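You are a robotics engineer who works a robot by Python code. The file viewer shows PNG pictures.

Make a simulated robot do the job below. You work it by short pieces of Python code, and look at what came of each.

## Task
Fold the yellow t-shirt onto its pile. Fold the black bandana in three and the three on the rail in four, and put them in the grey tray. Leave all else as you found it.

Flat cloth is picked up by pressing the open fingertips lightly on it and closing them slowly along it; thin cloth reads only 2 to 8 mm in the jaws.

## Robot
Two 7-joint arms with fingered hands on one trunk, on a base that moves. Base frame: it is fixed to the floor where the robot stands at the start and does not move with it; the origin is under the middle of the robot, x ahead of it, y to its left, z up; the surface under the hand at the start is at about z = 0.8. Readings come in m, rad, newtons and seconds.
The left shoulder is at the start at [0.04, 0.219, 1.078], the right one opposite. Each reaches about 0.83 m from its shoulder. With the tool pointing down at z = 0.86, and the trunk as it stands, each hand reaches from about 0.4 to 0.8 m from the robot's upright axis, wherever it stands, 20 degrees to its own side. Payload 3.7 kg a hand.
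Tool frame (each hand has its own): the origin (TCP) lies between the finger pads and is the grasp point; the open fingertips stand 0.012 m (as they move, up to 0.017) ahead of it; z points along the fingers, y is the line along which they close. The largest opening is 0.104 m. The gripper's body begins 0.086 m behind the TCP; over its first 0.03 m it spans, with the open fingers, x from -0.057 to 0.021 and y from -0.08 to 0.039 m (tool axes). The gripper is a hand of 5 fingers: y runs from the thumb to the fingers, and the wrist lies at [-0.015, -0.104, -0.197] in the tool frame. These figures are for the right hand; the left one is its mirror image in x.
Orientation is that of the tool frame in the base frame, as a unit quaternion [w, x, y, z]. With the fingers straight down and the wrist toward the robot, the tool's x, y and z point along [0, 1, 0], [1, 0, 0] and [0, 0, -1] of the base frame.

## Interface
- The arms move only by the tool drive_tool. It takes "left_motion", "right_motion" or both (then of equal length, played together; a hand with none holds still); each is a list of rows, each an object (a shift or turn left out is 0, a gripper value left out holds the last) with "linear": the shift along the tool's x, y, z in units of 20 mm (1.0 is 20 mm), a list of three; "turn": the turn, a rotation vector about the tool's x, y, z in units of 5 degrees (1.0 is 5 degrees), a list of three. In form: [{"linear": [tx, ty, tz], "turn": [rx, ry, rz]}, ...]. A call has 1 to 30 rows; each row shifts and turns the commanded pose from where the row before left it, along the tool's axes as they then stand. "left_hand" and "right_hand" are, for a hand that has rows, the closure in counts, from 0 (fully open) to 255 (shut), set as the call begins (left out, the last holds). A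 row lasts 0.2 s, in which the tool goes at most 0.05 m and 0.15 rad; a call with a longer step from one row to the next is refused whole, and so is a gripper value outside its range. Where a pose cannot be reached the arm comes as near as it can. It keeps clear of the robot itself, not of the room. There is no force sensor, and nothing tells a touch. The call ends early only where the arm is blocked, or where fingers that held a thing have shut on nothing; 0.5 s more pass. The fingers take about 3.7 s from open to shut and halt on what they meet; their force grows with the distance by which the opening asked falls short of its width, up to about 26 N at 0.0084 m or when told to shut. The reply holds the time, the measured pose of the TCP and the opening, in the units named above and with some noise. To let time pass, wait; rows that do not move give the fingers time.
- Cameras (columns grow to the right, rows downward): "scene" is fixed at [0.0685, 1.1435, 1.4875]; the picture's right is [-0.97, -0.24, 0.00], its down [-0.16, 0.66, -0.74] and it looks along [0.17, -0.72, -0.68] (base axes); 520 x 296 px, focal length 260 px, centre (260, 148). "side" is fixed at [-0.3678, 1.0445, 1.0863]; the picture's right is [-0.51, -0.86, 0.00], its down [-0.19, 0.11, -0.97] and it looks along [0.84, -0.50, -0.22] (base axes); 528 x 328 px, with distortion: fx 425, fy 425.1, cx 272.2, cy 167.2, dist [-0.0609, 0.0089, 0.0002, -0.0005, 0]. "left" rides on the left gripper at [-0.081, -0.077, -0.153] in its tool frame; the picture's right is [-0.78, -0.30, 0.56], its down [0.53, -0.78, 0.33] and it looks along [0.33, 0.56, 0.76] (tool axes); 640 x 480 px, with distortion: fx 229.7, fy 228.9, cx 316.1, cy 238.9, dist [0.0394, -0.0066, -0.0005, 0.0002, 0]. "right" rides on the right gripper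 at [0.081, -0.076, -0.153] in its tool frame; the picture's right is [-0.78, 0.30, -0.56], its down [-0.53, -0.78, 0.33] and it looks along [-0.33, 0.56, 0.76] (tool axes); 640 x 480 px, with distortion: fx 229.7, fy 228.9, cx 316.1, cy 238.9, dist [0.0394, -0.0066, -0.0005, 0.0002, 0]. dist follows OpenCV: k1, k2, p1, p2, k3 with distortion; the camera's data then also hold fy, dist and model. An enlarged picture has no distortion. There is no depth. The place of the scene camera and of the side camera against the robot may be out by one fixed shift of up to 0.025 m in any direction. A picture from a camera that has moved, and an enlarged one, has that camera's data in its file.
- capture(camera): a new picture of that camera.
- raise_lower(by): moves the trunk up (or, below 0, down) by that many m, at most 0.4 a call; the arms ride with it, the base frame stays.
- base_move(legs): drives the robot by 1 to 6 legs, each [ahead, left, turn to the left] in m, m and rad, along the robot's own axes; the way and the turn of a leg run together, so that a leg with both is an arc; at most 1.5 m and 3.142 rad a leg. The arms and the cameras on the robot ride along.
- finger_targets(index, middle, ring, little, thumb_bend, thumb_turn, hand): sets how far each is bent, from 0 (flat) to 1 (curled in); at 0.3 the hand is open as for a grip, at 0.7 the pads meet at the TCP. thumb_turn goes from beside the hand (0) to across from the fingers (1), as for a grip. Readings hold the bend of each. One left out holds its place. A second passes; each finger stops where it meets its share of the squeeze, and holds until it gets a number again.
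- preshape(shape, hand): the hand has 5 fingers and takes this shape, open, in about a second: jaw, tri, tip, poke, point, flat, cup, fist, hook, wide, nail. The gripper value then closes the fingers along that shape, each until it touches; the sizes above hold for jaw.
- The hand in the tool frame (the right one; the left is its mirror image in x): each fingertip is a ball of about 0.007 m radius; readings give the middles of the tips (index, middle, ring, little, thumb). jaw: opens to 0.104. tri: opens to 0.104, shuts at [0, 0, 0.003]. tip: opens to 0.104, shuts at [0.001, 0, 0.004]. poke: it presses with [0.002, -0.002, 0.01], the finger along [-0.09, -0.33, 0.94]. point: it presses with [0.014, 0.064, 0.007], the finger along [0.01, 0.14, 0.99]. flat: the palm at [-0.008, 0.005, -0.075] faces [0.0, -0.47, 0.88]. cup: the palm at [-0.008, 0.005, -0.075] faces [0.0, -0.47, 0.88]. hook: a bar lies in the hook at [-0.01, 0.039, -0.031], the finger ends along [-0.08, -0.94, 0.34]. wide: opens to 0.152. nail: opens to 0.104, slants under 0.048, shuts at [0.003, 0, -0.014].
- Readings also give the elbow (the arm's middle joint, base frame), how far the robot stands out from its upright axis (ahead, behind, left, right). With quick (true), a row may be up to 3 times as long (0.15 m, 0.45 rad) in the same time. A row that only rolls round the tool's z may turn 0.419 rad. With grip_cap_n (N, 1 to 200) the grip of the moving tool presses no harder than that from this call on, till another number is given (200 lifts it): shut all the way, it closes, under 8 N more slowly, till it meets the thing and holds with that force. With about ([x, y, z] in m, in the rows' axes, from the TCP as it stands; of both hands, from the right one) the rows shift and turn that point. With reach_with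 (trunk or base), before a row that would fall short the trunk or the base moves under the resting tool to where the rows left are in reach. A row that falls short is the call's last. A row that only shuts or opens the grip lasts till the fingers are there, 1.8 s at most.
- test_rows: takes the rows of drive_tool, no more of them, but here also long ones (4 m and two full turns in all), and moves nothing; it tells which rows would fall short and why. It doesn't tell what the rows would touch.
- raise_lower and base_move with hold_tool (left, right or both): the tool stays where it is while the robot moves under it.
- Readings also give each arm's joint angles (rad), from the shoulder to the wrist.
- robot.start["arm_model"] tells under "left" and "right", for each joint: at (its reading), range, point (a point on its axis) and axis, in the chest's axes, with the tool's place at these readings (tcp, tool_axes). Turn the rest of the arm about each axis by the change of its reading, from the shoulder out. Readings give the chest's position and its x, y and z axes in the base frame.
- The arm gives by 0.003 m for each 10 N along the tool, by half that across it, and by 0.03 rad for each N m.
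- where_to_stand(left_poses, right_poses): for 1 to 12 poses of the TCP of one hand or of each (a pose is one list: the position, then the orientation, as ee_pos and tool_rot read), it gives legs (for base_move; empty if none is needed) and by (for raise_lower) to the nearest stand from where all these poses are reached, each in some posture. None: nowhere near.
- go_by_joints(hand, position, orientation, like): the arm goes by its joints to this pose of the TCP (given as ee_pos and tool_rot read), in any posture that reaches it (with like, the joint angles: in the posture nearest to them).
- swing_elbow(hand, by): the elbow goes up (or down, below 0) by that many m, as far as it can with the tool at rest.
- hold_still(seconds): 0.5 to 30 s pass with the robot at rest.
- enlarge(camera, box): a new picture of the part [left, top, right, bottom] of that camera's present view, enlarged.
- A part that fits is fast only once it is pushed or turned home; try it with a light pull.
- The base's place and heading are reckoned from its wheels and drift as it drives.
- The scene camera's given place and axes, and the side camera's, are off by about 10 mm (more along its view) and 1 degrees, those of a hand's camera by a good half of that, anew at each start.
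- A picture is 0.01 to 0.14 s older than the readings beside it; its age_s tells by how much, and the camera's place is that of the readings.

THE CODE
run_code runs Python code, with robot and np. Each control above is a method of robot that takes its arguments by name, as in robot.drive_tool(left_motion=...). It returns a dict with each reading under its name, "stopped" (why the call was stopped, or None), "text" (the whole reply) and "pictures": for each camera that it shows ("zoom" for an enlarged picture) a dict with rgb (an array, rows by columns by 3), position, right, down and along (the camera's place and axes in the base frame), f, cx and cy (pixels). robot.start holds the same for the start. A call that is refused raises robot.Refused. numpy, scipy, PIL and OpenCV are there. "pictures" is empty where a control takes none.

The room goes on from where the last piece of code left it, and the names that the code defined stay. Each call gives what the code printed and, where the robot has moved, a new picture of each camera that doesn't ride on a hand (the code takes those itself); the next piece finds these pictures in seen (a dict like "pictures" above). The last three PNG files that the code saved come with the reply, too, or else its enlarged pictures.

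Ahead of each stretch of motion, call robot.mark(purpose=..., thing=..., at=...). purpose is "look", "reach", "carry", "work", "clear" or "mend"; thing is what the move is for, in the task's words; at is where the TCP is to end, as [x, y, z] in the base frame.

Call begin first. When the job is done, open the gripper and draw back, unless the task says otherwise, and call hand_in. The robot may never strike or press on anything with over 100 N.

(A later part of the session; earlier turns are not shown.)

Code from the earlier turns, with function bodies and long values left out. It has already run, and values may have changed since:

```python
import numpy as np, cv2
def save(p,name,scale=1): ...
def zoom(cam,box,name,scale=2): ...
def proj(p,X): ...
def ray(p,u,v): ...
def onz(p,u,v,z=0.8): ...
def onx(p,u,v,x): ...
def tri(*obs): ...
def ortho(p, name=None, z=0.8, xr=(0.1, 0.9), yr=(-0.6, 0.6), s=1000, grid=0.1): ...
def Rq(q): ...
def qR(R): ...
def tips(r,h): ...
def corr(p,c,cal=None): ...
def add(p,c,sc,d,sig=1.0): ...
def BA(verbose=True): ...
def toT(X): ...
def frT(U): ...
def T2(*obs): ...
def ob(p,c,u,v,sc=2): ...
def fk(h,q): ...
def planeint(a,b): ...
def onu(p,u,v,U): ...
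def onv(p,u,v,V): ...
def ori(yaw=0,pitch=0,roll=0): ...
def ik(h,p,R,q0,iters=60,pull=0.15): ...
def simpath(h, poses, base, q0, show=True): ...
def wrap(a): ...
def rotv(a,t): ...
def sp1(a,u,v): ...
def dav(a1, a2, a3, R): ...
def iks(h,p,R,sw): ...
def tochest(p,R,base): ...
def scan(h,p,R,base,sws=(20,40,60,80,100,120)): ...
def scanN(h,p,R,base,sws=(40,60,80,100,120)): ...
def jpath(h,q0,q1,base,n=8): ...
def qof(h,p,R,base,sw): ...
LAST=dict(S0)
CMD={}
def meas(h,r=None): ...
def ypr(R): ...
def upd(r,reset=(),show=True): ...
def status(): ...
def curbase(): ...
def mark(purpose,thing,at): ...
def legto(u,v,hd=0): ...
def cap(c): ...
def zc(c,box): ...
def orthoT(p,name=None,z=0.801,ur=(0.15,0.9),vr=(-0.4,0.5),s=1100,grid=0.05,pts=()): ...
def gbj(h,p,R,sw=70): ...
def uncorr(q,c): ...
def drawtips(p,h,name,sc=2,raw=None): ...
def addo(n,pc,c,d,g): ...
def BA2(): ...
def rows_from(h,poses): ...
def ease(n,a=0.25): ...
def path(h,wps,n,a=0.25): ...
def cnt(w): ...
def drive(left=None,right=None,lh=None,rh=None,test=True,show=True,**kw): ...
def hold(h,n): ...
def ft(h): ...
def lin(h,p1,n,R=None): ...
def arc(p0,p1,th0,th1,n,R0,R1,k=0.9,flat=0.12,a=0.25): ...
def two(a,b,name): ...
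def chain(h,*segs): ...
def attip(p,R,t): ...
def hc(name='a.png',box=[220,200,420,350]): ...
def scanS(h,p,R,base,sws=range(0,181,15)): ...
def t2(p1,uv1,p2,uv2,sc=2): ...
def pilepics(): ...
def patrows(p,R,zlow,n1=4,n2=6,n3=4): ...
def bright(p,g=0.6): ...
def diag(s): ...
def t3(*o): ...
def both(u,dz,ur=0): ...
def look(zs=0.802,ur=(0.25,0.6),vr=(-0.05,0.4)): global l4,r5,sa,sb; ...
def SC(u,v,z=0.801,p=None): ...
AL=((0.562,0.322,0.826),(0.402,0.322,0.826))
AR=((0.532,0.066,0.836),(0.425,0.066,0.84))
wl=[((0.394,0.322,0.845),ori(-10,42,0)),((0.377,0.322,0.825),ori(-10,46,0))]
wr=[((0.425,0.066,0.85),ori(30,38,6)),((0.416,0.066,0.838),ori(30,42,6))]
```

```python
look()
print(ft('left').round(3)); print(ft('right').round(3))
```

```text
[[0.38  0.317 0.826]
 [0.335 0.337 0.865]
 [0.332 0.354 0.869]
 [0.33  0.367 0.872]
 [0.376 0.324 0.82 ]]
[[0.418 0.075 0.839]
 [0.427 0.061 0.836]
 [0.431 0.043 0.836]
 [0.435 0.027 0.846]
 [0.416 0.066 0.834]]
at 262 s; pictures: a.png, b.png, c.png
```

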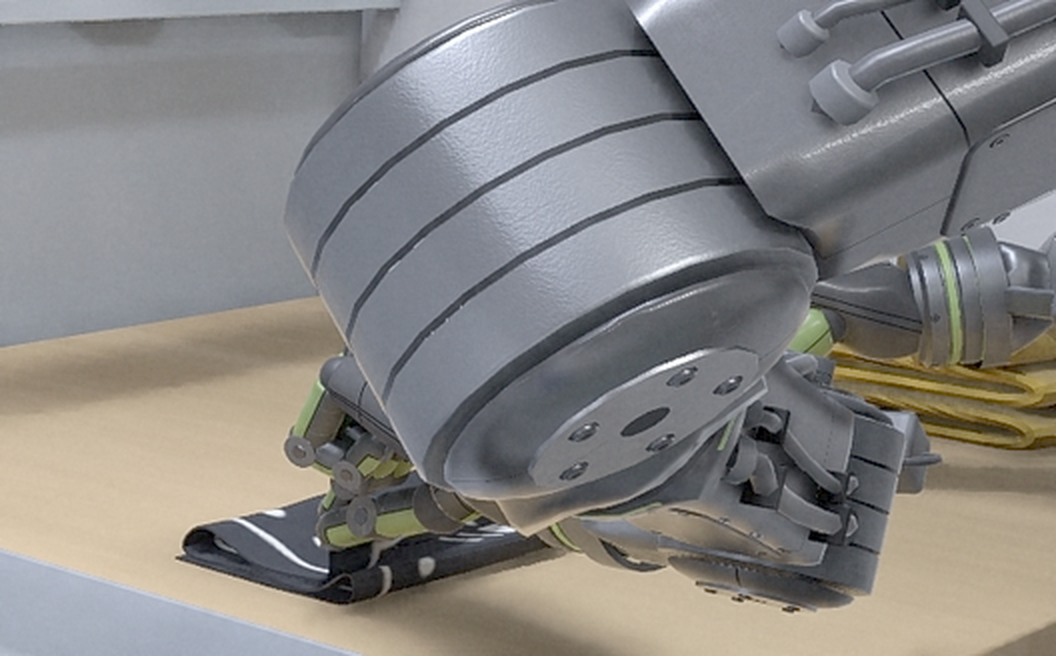

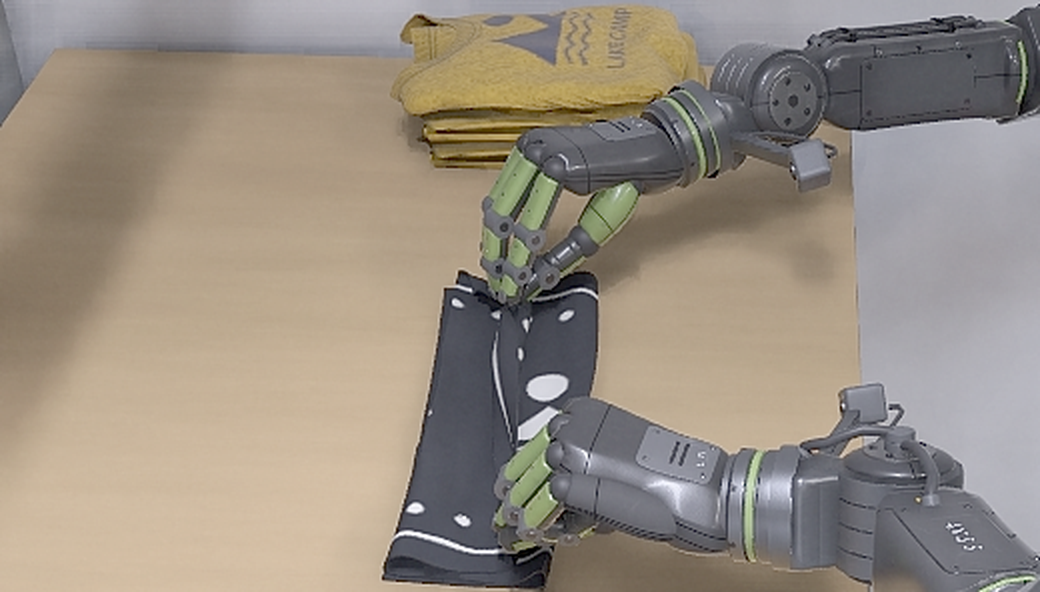

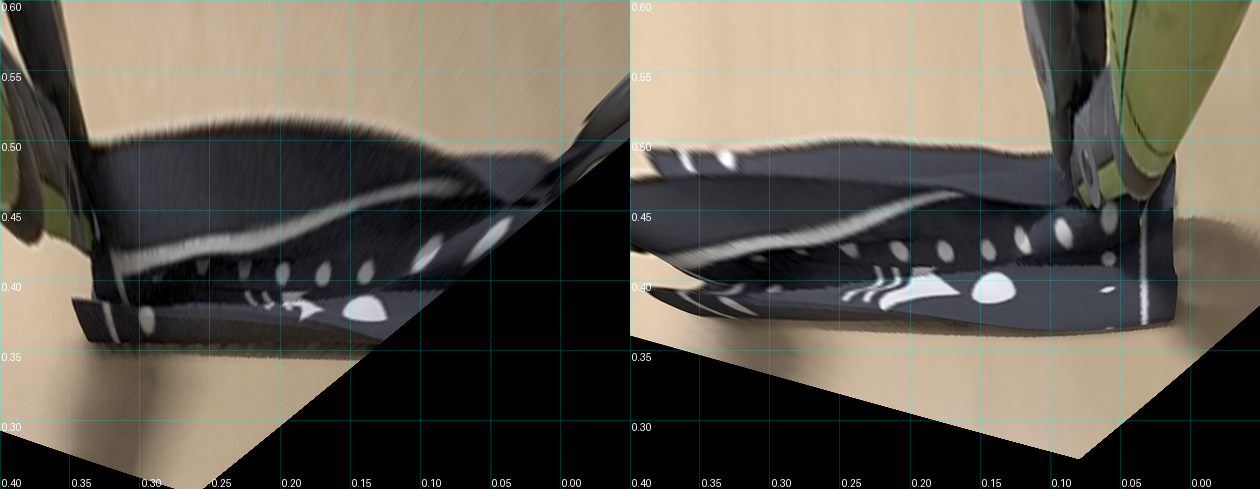

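```python
a=zc('left',[170,170,470,400]); b=zc('right',[170,170,470,400]); save(bright(a,0.6),'a.png',1.5); save(bright(b,0.6),'b.png',1.5)
c=zc('scene',[220,78,256,138]); save(bright(c,0.55),'c.png',2)
```

```text
at 262 s; pictures: a.png, b.png, c.png
```

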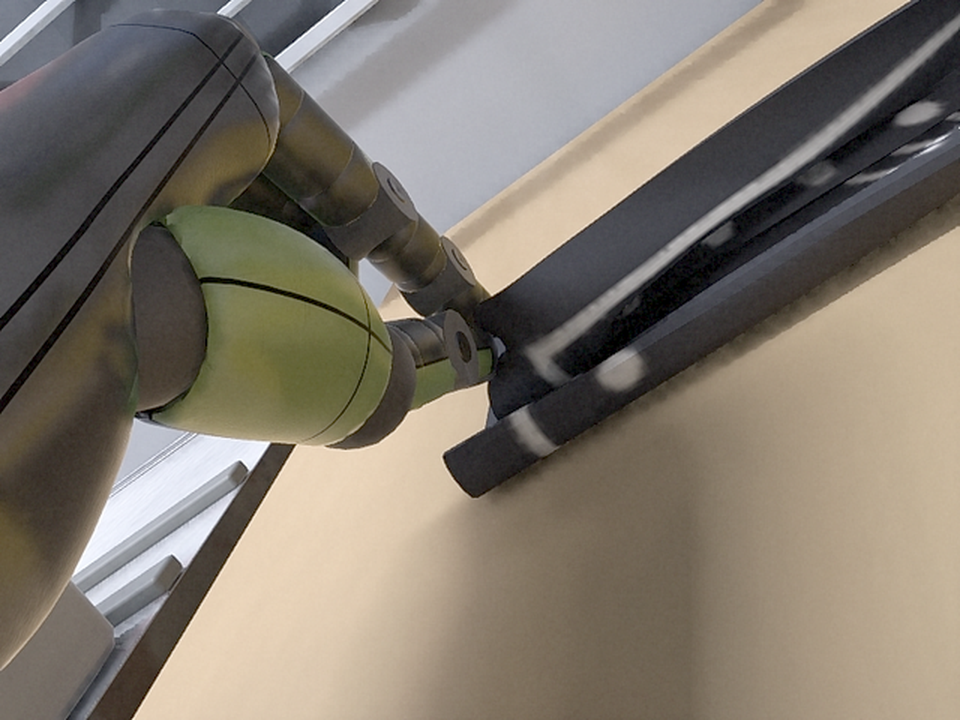

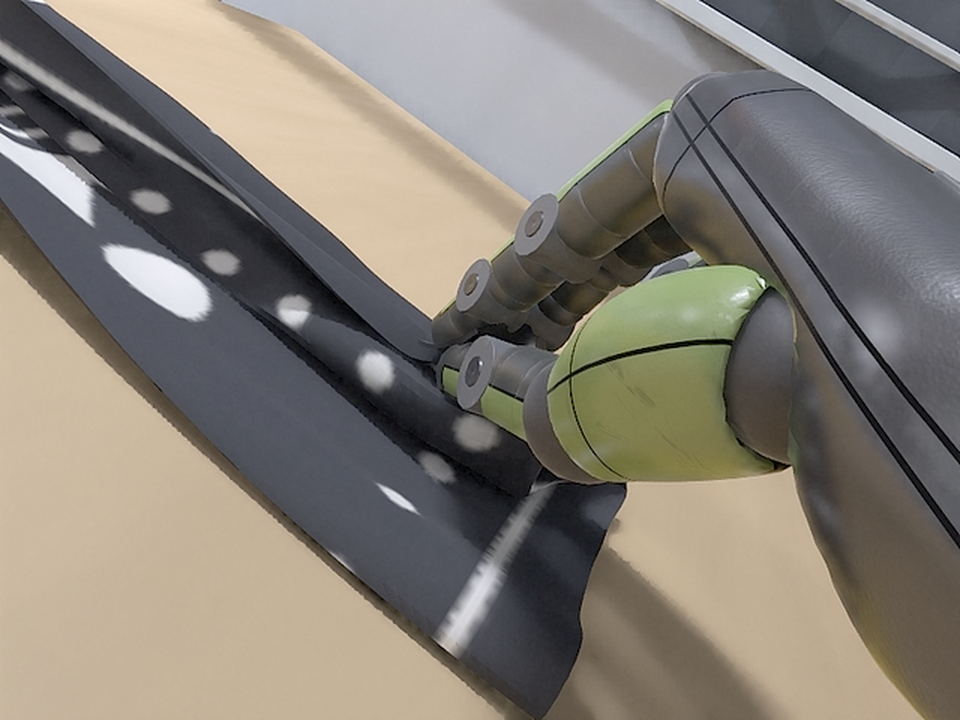

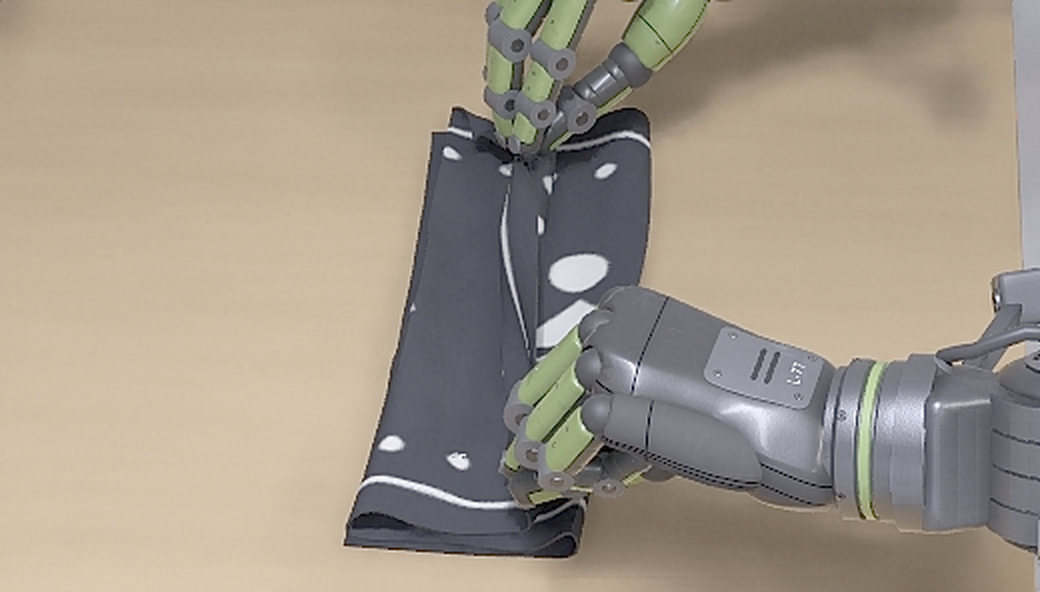

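```python
pl,Rl=CMD['left']; pr,Rr_=CMD['right']
mark('clear','black bandana',[0.39,0.30,0.89])
l1=pl+Rl@np.array([0,0.008,0]); r1=pr+Rr_@np.array([0,0.010,0])
l2=l1+Rl@np.array([0,0.004,-0.035])+[0,0.005,0]; r2=r1+Rr_@np.array([0,0.002,-0.035])
L=chain('left',([(l1,None)],6),([(l2,None),([0.385,0.30,0.895],ori(-15,10))],9))
R=chain('right',([(r1,None)],6),([(r2,None),([0.395,0.04,0.905],ori(15,10))],9))
drive(left=L,right=R,lh=cnt(0.034),rh=cnt(0.04))
look()
```

```text
t 266.0 stopped None base [-0.1215  0.1995] 0.3 chest z 1.1464
  left [0.385  0.2998 0.8958] [-14.9  10.2   0. ] d_cmd [-0.  -0.2  0.8] w 0.0347 elb [0.15 0.62 1.11] q [ 1.44  0.77 -1.67  2.05  0.61 -1.09  1.28]
  right [0.3956 0.0397 0.9046] [14.7 10.2  0.1] d_cmd [ 0.6 -0.3 -0.4] w 0.0413 elb [ 0.08 -0.15  0.91] q [ 0.52  0.45 -0.39  2.04  0.44 -1.49  0.35]
at 266 s; pictures: scene, side, a.png, b.png, c.png
```

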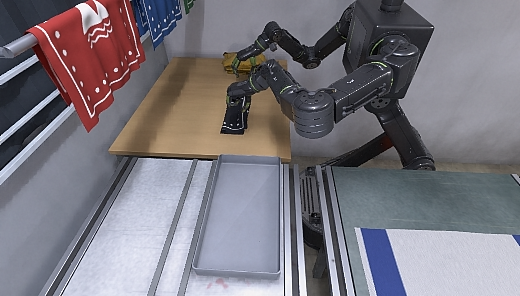

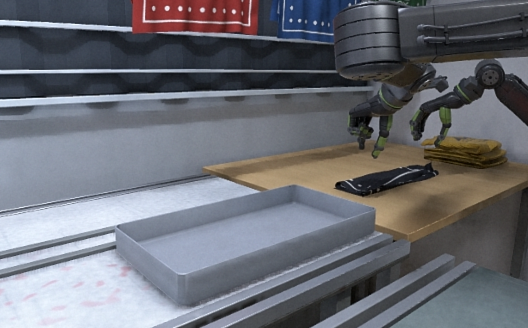

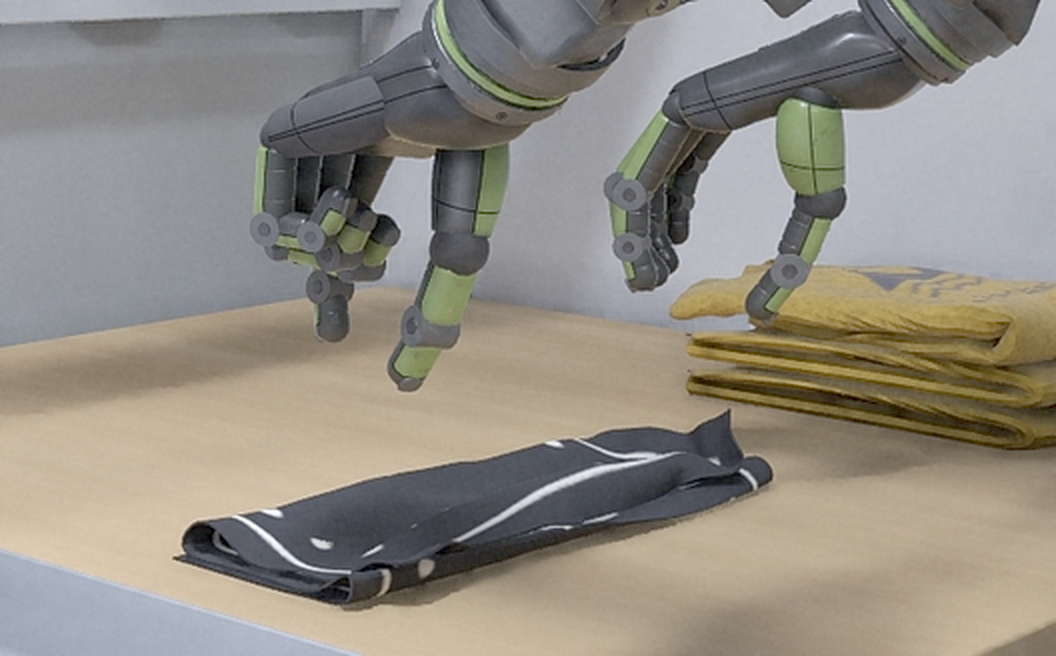

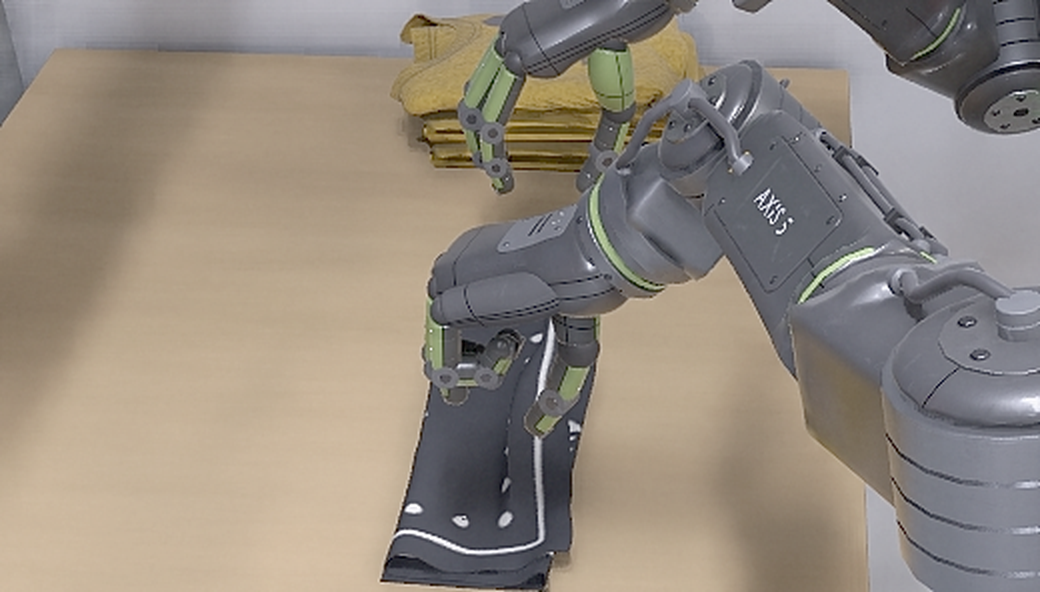

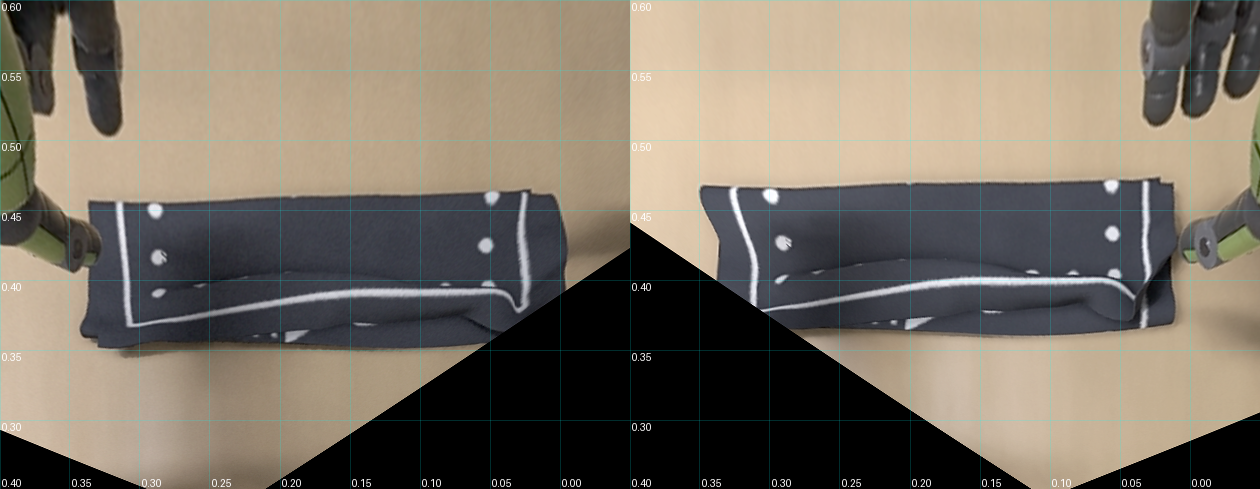

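```python
a=zc('side',[330,150,445,205]); save(bright(a,0.5),'a.png',2)
b=zc('right',[130,200,400,400]); save(bright(b,0.55),'b.png',1.6)
c=zc('left',[260,200,530,400]); save(bright(c,0.55),'c.png',1.6)
```

```text
at 266 s; pictures: a.png, b.png, c.png
```

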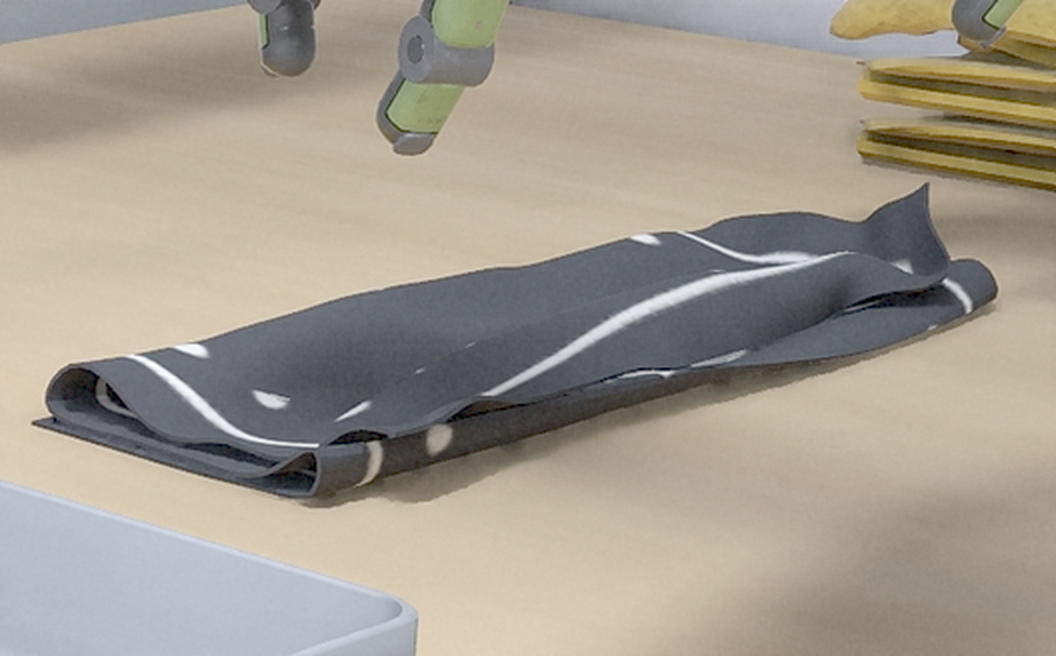

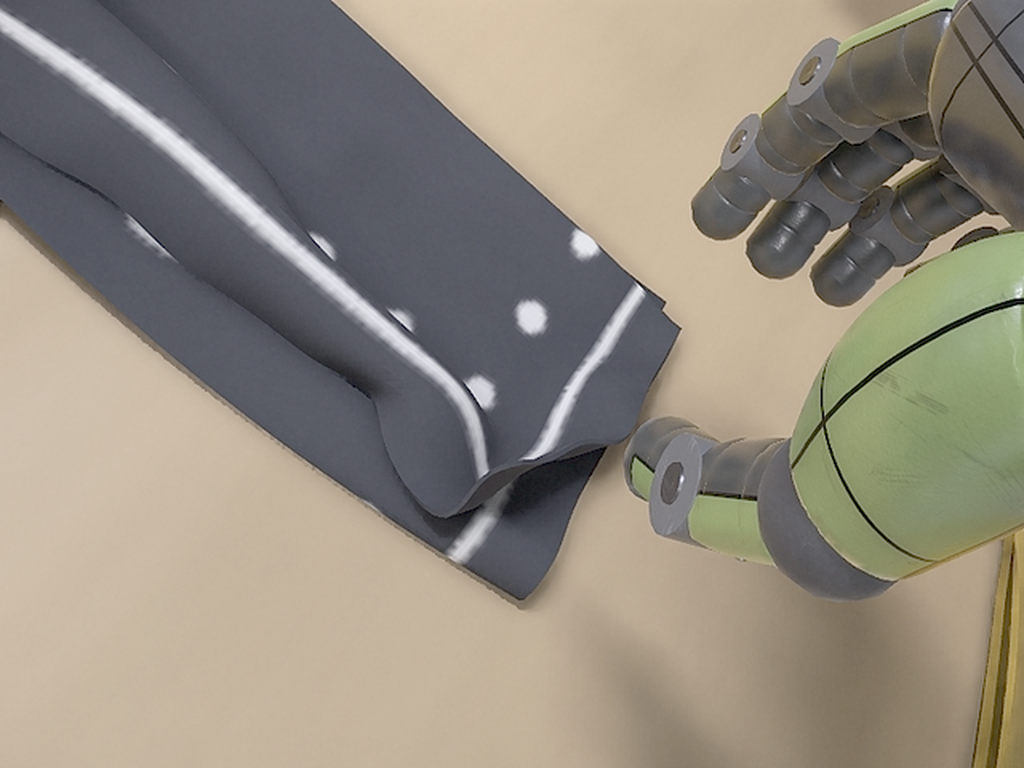

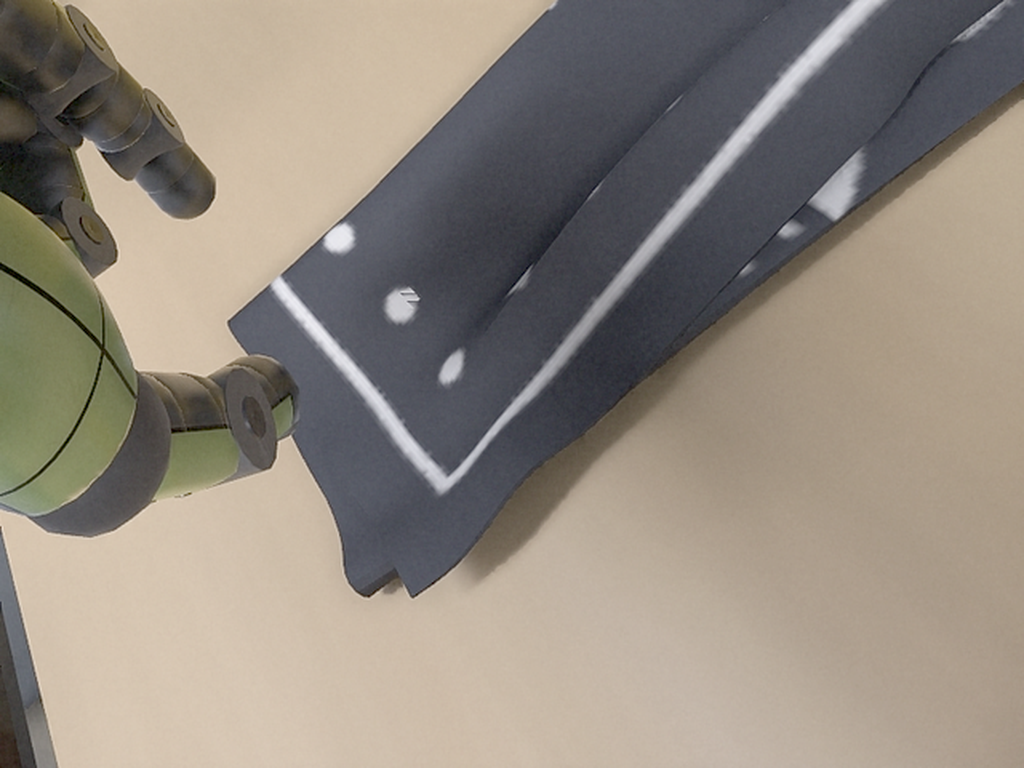

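```python
print(curbase(), LAST['stands out'])
am=robot.start['arm_model']['left']
print(am.keys() if isinstance(am,dict) else am)
try:
    print([j['range'] for j in am['joints']])
except Exception as e: print(e, am)
for b in [(-0.12,0.2,0,1.146),(0.03,0.2,0,1.146),(0.0,0.1,0,1.146),(0.0,0.2,0,1.22)]:
    print('base',b)
    for p,R in [([0.41,0.315,0.807],ori(90,0)),([0.41,0.315,0.807],ori(70,0)),([0.325,0.55,1.13],ori(90,0)),([0.325,0.82,0.815],ori(90,-10))]:
        scanS('left',np.array(p),R,b)
```

```text
(np.float64(-0.1216), np.float64(0.1948), np.float64(0.31109939917166585), np.float64(1.1464)) [0.58, 0.35, 0.49, 0.42]
dict_keys(['at', 'range', 'point', 'axis', 'slides', 'tcp', 'tool_axes'])
'joints' {'at': [0.02094, 1.40307, 0.68975, 2.04448, 1.47847, -1.68686, 0.35622], 'range': [[-1.15192, 2.96706], [-0.40143, 2.56563], [-2.56563, 2.56563], [0.03491, 2.51327], [-2.86234, 2.86234], [-2.00713, 2.00713], [-3.00197, 3.00197]], 'point': [[0.0386, 0.1482, 0.001], [0.0386, 0.2167, 0.0011], [0.0389, 0.3106, -0.0146], [0.0549, 0.5317, -0.0382], [0.1248, 0.5168, 0.0255], [0.2587, 0.4458, 0.1547], [0.2917, 0.4458, 0.1107]], 'axis': [[0.0, -1.0, -0.0022], [0.9998, 0.0, 0.0223], [-0.0037, -0.9863, 0.1647], [0.6531, -0.1271, -0.7466], [-0.6722, 0.3566, -0.6488], [-0.287, -0.9333, -0.2157], [-0.6, -0.0004, 0.8]], 'slides': [False, False, False, False, False, False, False], 'tcp': [0.3625, 0.4313, -0.0429], 'tool_axes': [[0.0086, 0.9999, 0.0069], [1.0, -0.0086, -0.0023], [-0.0023, 0.007, -1.0]]}
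base (-0.12, 0.2, 0, 1.146)
left [0.41  0.315 0.807] [90.  0.  0.] D 0.538 sw:90(0.11) 105(0.24) 120(0.36) 135(0.19)
      best 120 q [ 1.59  0.05 -2.15  1.12  1.53 -1.62  2.64] E [0.24 0.42 1.14] W [0.4  0.21 1.  ]
left [0.41  0.315 0.807] [70.  0.  0.] D 0.503 sw:0(0.07) 75(0.07) 90(0.19) 105(0.34) 120(0.40) 135(0.18)
      best 120 q [ 1.63  0.13 -2.16  1.34  1.35 -1.51  2.49] E [0.24 0.44 1.15] W [0.36 0.22 1.  ]
left [0.325 0.55  1.13 ] [90.  0.  0.] D 0.432 sw:120(0.13)
      best 120 q [ 2.53  0.72 -2.34  1.71  1.71 -1.87  2.19] E [0.07 0.62 1.34] W [0.31 0.45 1.33]
left [0.325 0.82  0.815] [ 90. -10.   0.] D 0.529 sw:0(0.37) 15(0.34) 30(0.33) 45(0.37) 60(0.43) 75(0.52) 90(0.64) 105(0.77) 120(0.26)
      best 105 q [ 1.39  1.25 -1.74  1.18  1.15 -1.24  1.66] E [0.04 0.71 1.12] W [0.31 0.75 1.03]
base (0.03, 0.2, 0, 1.146)
left [0.41  0.315 0.807] [90.  0.  0.] D 0.412 sw:
left [0.41  0.315 0.807] [70.  0.  0.] D 0.379 sw:90(0.01) 105(0.06)
      best 105 q [ 1.53  0.29 -2.02  1.94  1.22 -1.79  2.94] E [0.38 0.49 1.13] W [0.36 0.22 1.  ]
left [0.325 0.55  1.13 ] [90.  0.  0.] D 0.303 sw:
left [0.325 0.82  0.815] [ 90. -10.   0.] D 0.430 sw:0(0.22) 15(0.18) 30(0.19) 45(0.24) 60(0.33) 75(0.46) 90(0.34) 180(0.04)
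      best 75 q [-0.52  1.12  0.53  1.72  0.72 -1.55  1.48] E [0.02 0.71 1.03] W [0.31 0.75 1.03]
base (0.0, 0.1, 0, 1.146)
left [0.41  0.315 0.807] [90.  0.  0.] D 0.398 sw:90(0.02) 105(0.07) 120(0.01)
      best 105 q [ 1.52  0.55 -1.99  1.86  1.26 -1.79  2.94] E [0.32 0.47 1.12] W [0.4  0.21 1.  ]
left [0.41  0.315 0.807] [70.  0.  0.] D 0.364 sw:90(0.08) 105(0.26) 120(0.20) 135(0.07)
      best 105 q [ 1.52  0.61 -2.02  2.    1.04 -1.74  2.7 ] E [0.31 0.48 1.13] W [0.36 0.22 1.  ]
left [0.325 0.55  1.13 ] [90.  0.  0.] D 0.350 sw:
left [0.325 0.82  0.815] [ 90. -10.   0.] D 0.526 sw:0(0.45) 15(0.43) 30(0.44) 45(0.48) 60(0.55) 75(0.65) 90(0.77) 105(0.90)
      best 105 q [ 0.09  1.51 -0.44  1.2   1.15 -1.1   1.4 ] E [0.06 0.63 1.12] W [0.31 0.75 1.03]
base (0.0, 0.2, 0, 1.22)
left [0.41  0.315 0.807] [90.  0.  0.] D 0.465 sw:90(0.04)
      best 90 q [ 1.2   0.25 -1.81  1.54  1.1  -1.88  2.97] E [0.33 0.48 1.11] W [0.4  0.21 1.  ]
left [0.41  0.315 0.807] [70.  0.  0.] D 0.434 sw:0(0.03) 75(0.02) 90(0.16) 105(0.16) 120(0.08) 135(0.03)
      best 90 q [ 1.2   0.31 -1.84  1.7   0.89 -1.85  2.73] E [0.32 0.5  1.1 ] W [0.36 0.22 1.  ]
left [0.325 0.55  1.13 ] [90.  0.  0.] D 0.293 sw:
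left [0.325 0.82  0.815] [ 90. -10.   0.] D 0.473 sw:0(0.45) 15(0.41) 30(0.41) 45(0.44) 60(0.51) 75(0.60) 90(0.72) 105(0.86) 120(0.48)
      best 105 q [-0.11  1.41 -0.36  1.51  0.91 -1.15  1.79] E [0.05 0.73 1.16] W [0.31 0.75 1.03]
at 266 s; pictures: none, as the robot has not moved
```

```python
def FT(h,w): return np.array([-0.008 if h=='right' else 0.008,w/2+0.007,0.004])
Rs=ori(38,-10); t=FT('right',0.041)
wp=[attip([0.452,0.088,0.850],Rs,t),attip([0.424,0.066,0.8235],Rs,t)]
wp2=[attip([0.385,0.036,0.8235],Rs,t),attip([0.356,0.012,0.826],Rs,t)]
R=chain('right',(wp,9),(wp2,8),([([0.35,-0.005,0.86],ori(50,-5)),([0.40,0.015,0.885],ori(88,0))],10))
q=simpath('right',R[::3]+[R[-1]],curbase(),LAST['right joints'] if 'right joints' in LAST else None) if False else None
print([k for k in LAST.keys()])
```

```text
['stopped', 'text', 't', 'left_ee_pos', 'left_tool_rot', 'left_gripper_width', 'left_shape', 'left_bend', 'left_fingertips', 'left_joint angles', 'left_elbow', 'right_ee_pos', 'right_tool_rot', 'right_gripper_width', 'right_shape', 'right_bend', 'right_fingertips', 'right_joint angles', 'right_elbow', 'trunk travel left (down, up)', 'robot x, y, heading', 'stands out', 'chest position', 'chest axes', 'pictures', 'arm_model', "left joints allow a turn about the tool's z of", "right joints allow a turn about the tool's z of"]
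at 266 s; pictures: none, as the robot has not moved
```

```python
def Q(h): return np.array(LAST[h+'_joint angles'])
q=simpath('right',R[2::3]+[(np.array([0.41,0.035,0.816]),ori(90,0))],curbase(),Q('right'))
```

```text
right [0.419 0.07  0.892] err 0.000 q [ 0.69  0.39 -0.51  1.8   0.57 -1.52  0.22] elb [ 0.12 -0.14  0.93] wr [0.32 0.01 1.09]
right [0.426 0.078 0.862] err 0.000 q [ 0.82  0.35 -0.6   1.54  0.75 -1.55 -0.01] elb [ 0.15 -0.12  0.95] wr [0.38 0.02 1.07]
right [0.398 0.056 0.832] err 0.000 q [ 0.72  0.44 -0.6   1.63  0.78 -1.52 -0.03] elb [ 0.13 -0.15  0.94] wr [0.35 0.   1.04]
right [0.374 0.038 0.832] err 0.000 q [ 0.66  0.52 -0.58  1.74  0.82 -1.53 -0.  ] elb [ 0.11 -0.17  0.94] wr [ 0.33 -0.02  1.04]
right [0.343 0.013 0.833] err 0.000 q [ 0.59  0.63 -0.55  1.88  0.87 -1.52  0.03] elb [ 0.08 -0.2   0.94] wr [ 0.3  -0.04  1.05]
right [0.334 0.    0.84 ] err 0.000 q [ 0.56  0.69 -0.52  1.92  0.94 -1.5  -0.01] elb [ 0.07 -0.22  0.94] wr [ 0.29 -0.06  1.05]
right [ 0.359 -0.005  0.867] err 0.000 q [ 0.66  0.71 -0.51  1.78  1.17 -1.46 -0.37] elb [ 0.09 -0.22  0.96] wr [ 0.32 -0.09  1.07]
right [0.384 0.002 0.881] err 0.000 q [ 0.82  0.65 -0.57  1.54  1.38 -1.53 -0.76] elb [ 0.12 -0.21  0.98] wr [ 0.37 -0.1   1.08]
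right [0.4   0.015 0.885] err 0.000 q [ 0.93  0.58 -0.64  1.35  1.48 -1.59 -1.02] elb [ 0.15 -0.19  1.  ] wr [ 0.41 -0.09  1.08]
right [0.41  0.035 0.816] err 0.000 q [ 0.89  0.5  -0.72  1.2   1.44 -1.48 -1.16] elb [ 0.15 -0.17  0.98] wr [ 0.42 -0.07  1.01]
at 266 s; pictures: none, as the robot has not moved
```

```python
mark('work','black bandana',[0.34,0.0,0.835])
drive(right=R)
look()
```

```text
t 271.9 stopped None base [-0.1215  0.1995] 0.3 chest z 1.1464
  left [0.3849 0.2992 0.8958] [-14.9  10.2   0. ] d_cmd [-0.1 -0.8  0.8] w 0.0347 elb [0.15 0.62 1.11] q [ 1.44  0.77 -1.67  2.05  0.61 -1.09  1.28]
  right [0.4008 0.0142 0.8843] [88.   0.1 -0. ] d_cmd [ 0.8 -0.8 -0.7] w 0.0413 elb [ 0.15 -0.17  0.98] q [ 0.87  0.5  -0.48  1.35  1.36 -1.7  -1.04]
at 272 s; pictures: scene, side, a.png, b.png, c.png
```

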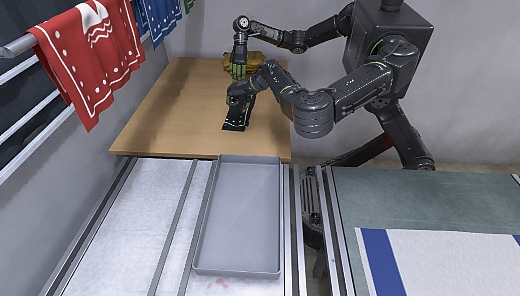

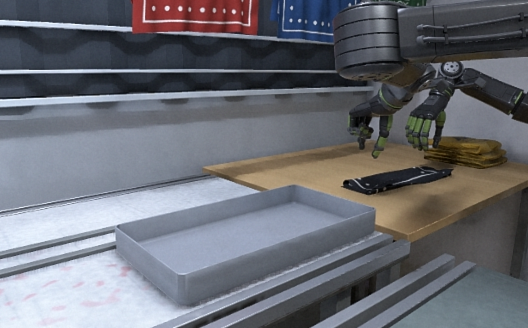

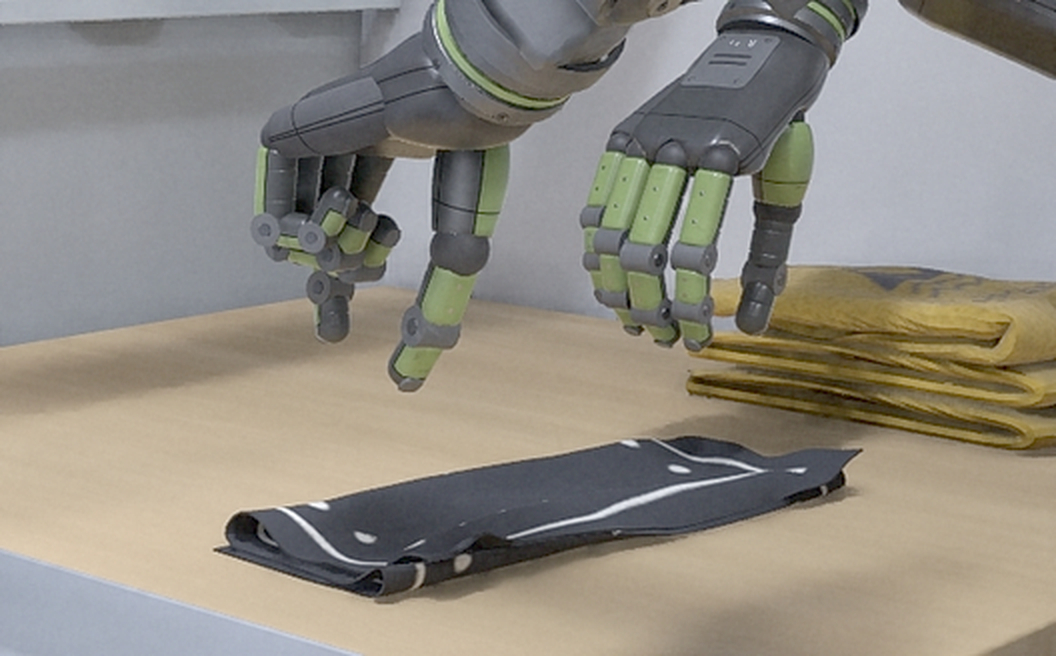

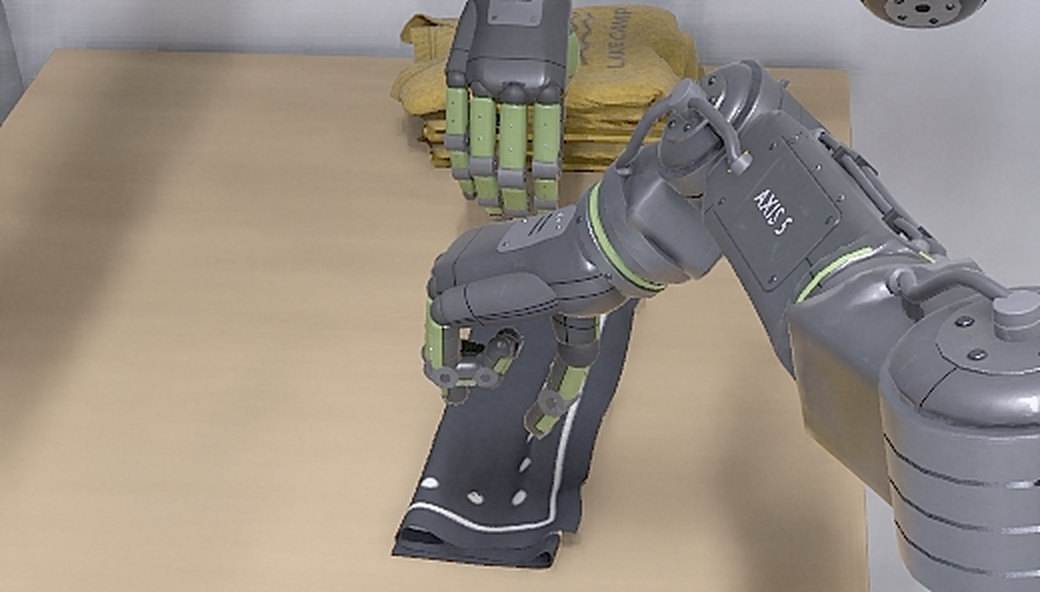

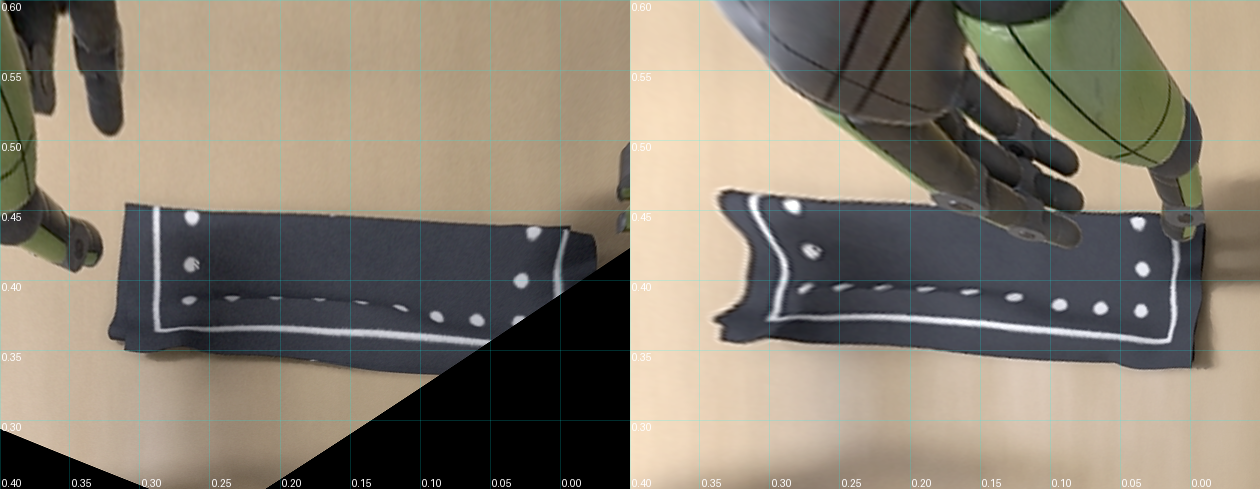

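```python
a=zc('side',[330,150,460,205]); save(bright(a,0.5),'a.png',2)
b=zc('right',[180,220,420,400]); save(bright(b,0.55),'b.png',1.6)
c=zc('scene',[210,108,262,138]); save(bright(c,0.55),'c.png',2)
```

```text
at 272 s; pictures: a.png, b.png, c.png
```

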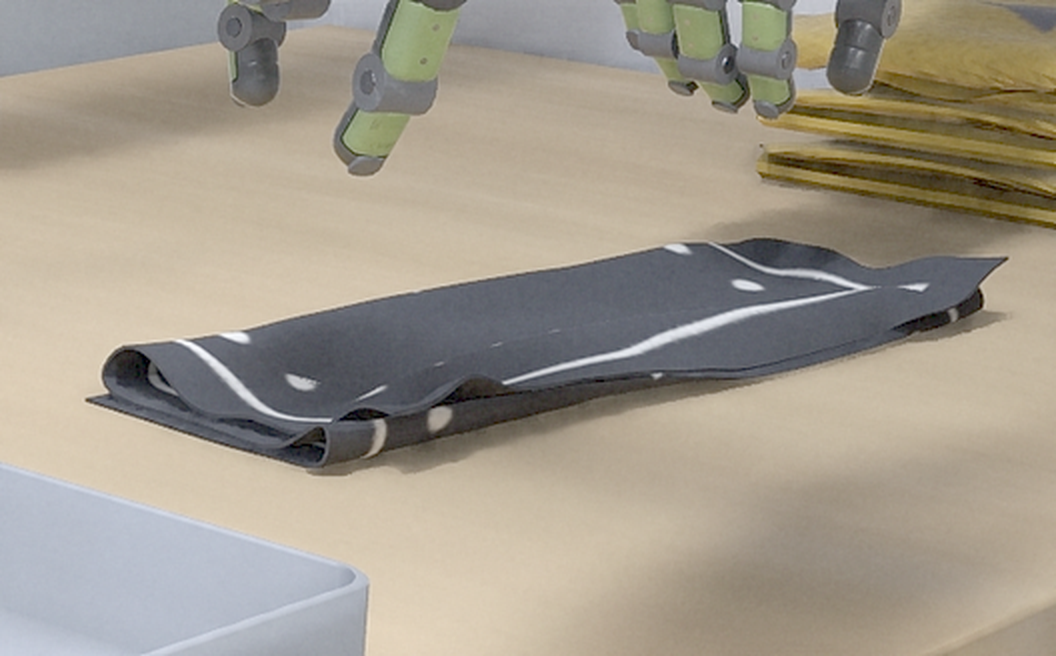

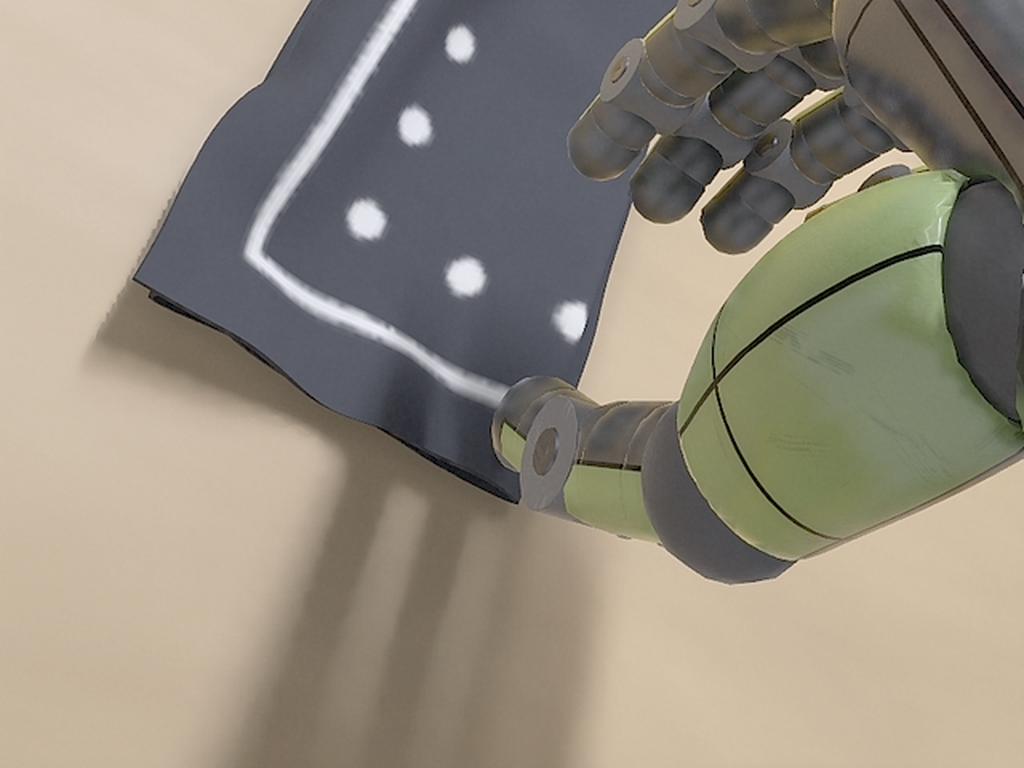

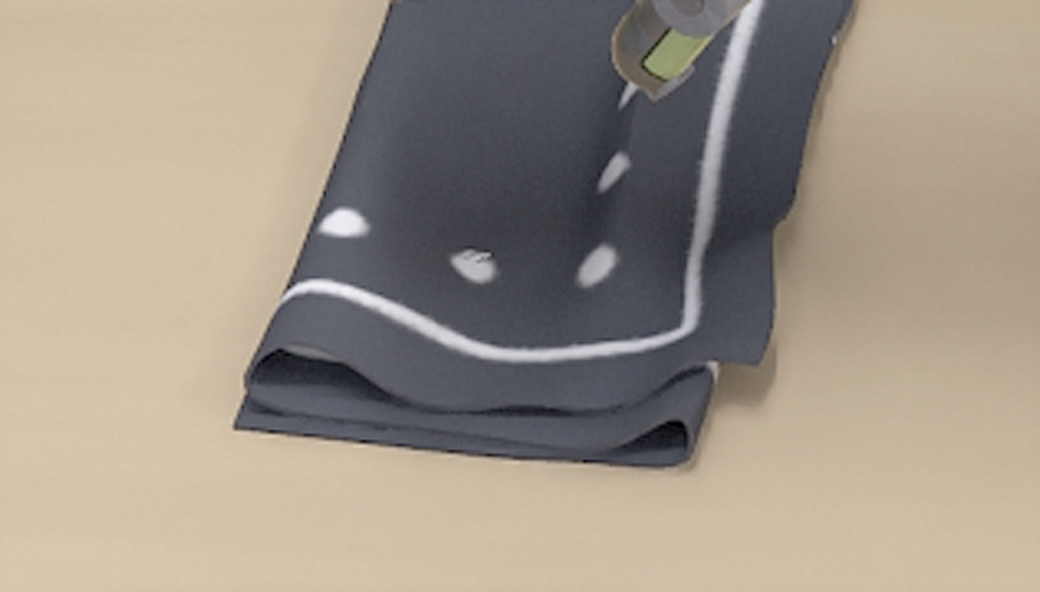

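```python
print('left end scene',SC(235,428,p=c).round(3),SC(685,465,p=c).round(3),'top edge',SC(500,410,z=0.807,p=c).round(3))
print('left end 2cam',t2(c,(235,428),a,(86,401)),t2(c,(680,465),a,(315,467)))
for uv in [(152,297),(520,503),(330,412)]: print('right end',toT(onz(b,uv[0]/1.6,uv[1]/1.6,0.811)).round(3))
for b_ in [(-0.12,0.2,0,1.146),(0.0,0.2,0,1.146),(0.03,0.21,0,1.146)]:
    print(b_)
    scanS('right',np.array([0.32,0.545,0.822]),ori(90,0),b_); scanS('right',np.array([0.32,0.545,0.90]),ori(90,10),b_); scanS('left',np.array([0.32,0.83,0.812]),ori(90,0),b_)
```

```text
left end scene [0.461 0.308 0.801] [0.368 0.313 0.801] top edge [0.406 0.305 0.807]
left end 2cam (array([0.4615, 0.3066, 0.7999]), [0.0001, 0.0001]) (array([0.3688, 0.3158, 0.8027]), [0.0005, 0.0005])
right end [ 0.342 -0.003  0.811]
right end [ 0.44  -0.011  0.811]
right end [ 0.388 -0.009  0.811]
(-0.12, 0.2, 0, 1.146)
right [0.32  0.545 0.822] [90.  0.  0.] D 0.635 sw:
right [0.32  0.545 0.9  ] [90. 10.  0.] D 0.602 sw:
left [0.32  0.83  0.812] [90.  0.  0.] D 0.514 sw:0(0.47) 15(0.41) 30(0.38) 45(0.39) 60(0.43) 75(0.50) 90(0.60) 105(0.72) 120(0.28)
      best 105 q [ 1.31  1.25 -1.69  1.28  0.93 -1.29  1.82] E [0.03 0.71 1.12] W [0.31 0.73 1.01]
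(0.0, 0.2, 0, 1.146)
right [0.32  0.545 0.822] [90.  0.  0.] D 0.563 sw:
right [0.32  0.545 0.9  ] [90. 10.  0.] D 0.526 sw:60(0.00) 75(0.02) 90(0.01)
      best 75 q [ 1.3  -0.38 -1.53  1.2   1.28 -0.79 -0.  ] E [0.32 0.12 1.07] W [0.33 0.41 1.08]
left [0.32  0.83  0.812] [90.  0.  0.] D 0.431 sw:0(0.39) 15(0.32) 30(0.30) 45(0.31) 60(0.36) 75(0.44) 90(0.56) 105(0.17)
      best 90 q [-0.51  1.31  0.28  1.71  0.66 -1.45  1.74] E [0.02 0.73 1.07] W [0.31 0.73 1.01]
(0.03, 0.21, 0, 1.146)
right [0.32  0.545 0.822] [90.  0.  0.] D 0.540 sw:
right [0.32  0.545 0.9  ] [90. 10.  0.] D 0.502 sw:45(0.00) 60(0.04) 75(0.06) 90(0.05) 105(0.02)
      best 75 q [ 1.28 -0.35 -1.55  1.35  1.17 -0.82  0.15] E [0.35 0.11 1.06] W [0.33 0.41 1.08]
left [0.32  0.83  0.812] [90.  0.  0.] D 0.405 sw:0(0.36) 15(0.30) 30(0.27) 45(0.29) 60(0.34) 75(0.43) 90(0.38)
      best 75 q [-0.53  1.08  0.48  1.83  0.49 -1.58  1.58] E [0.01 0.71 1.02] W [0.31 0.73 1.01]
at 272 s; pictures: none, as the robot has not moved
```

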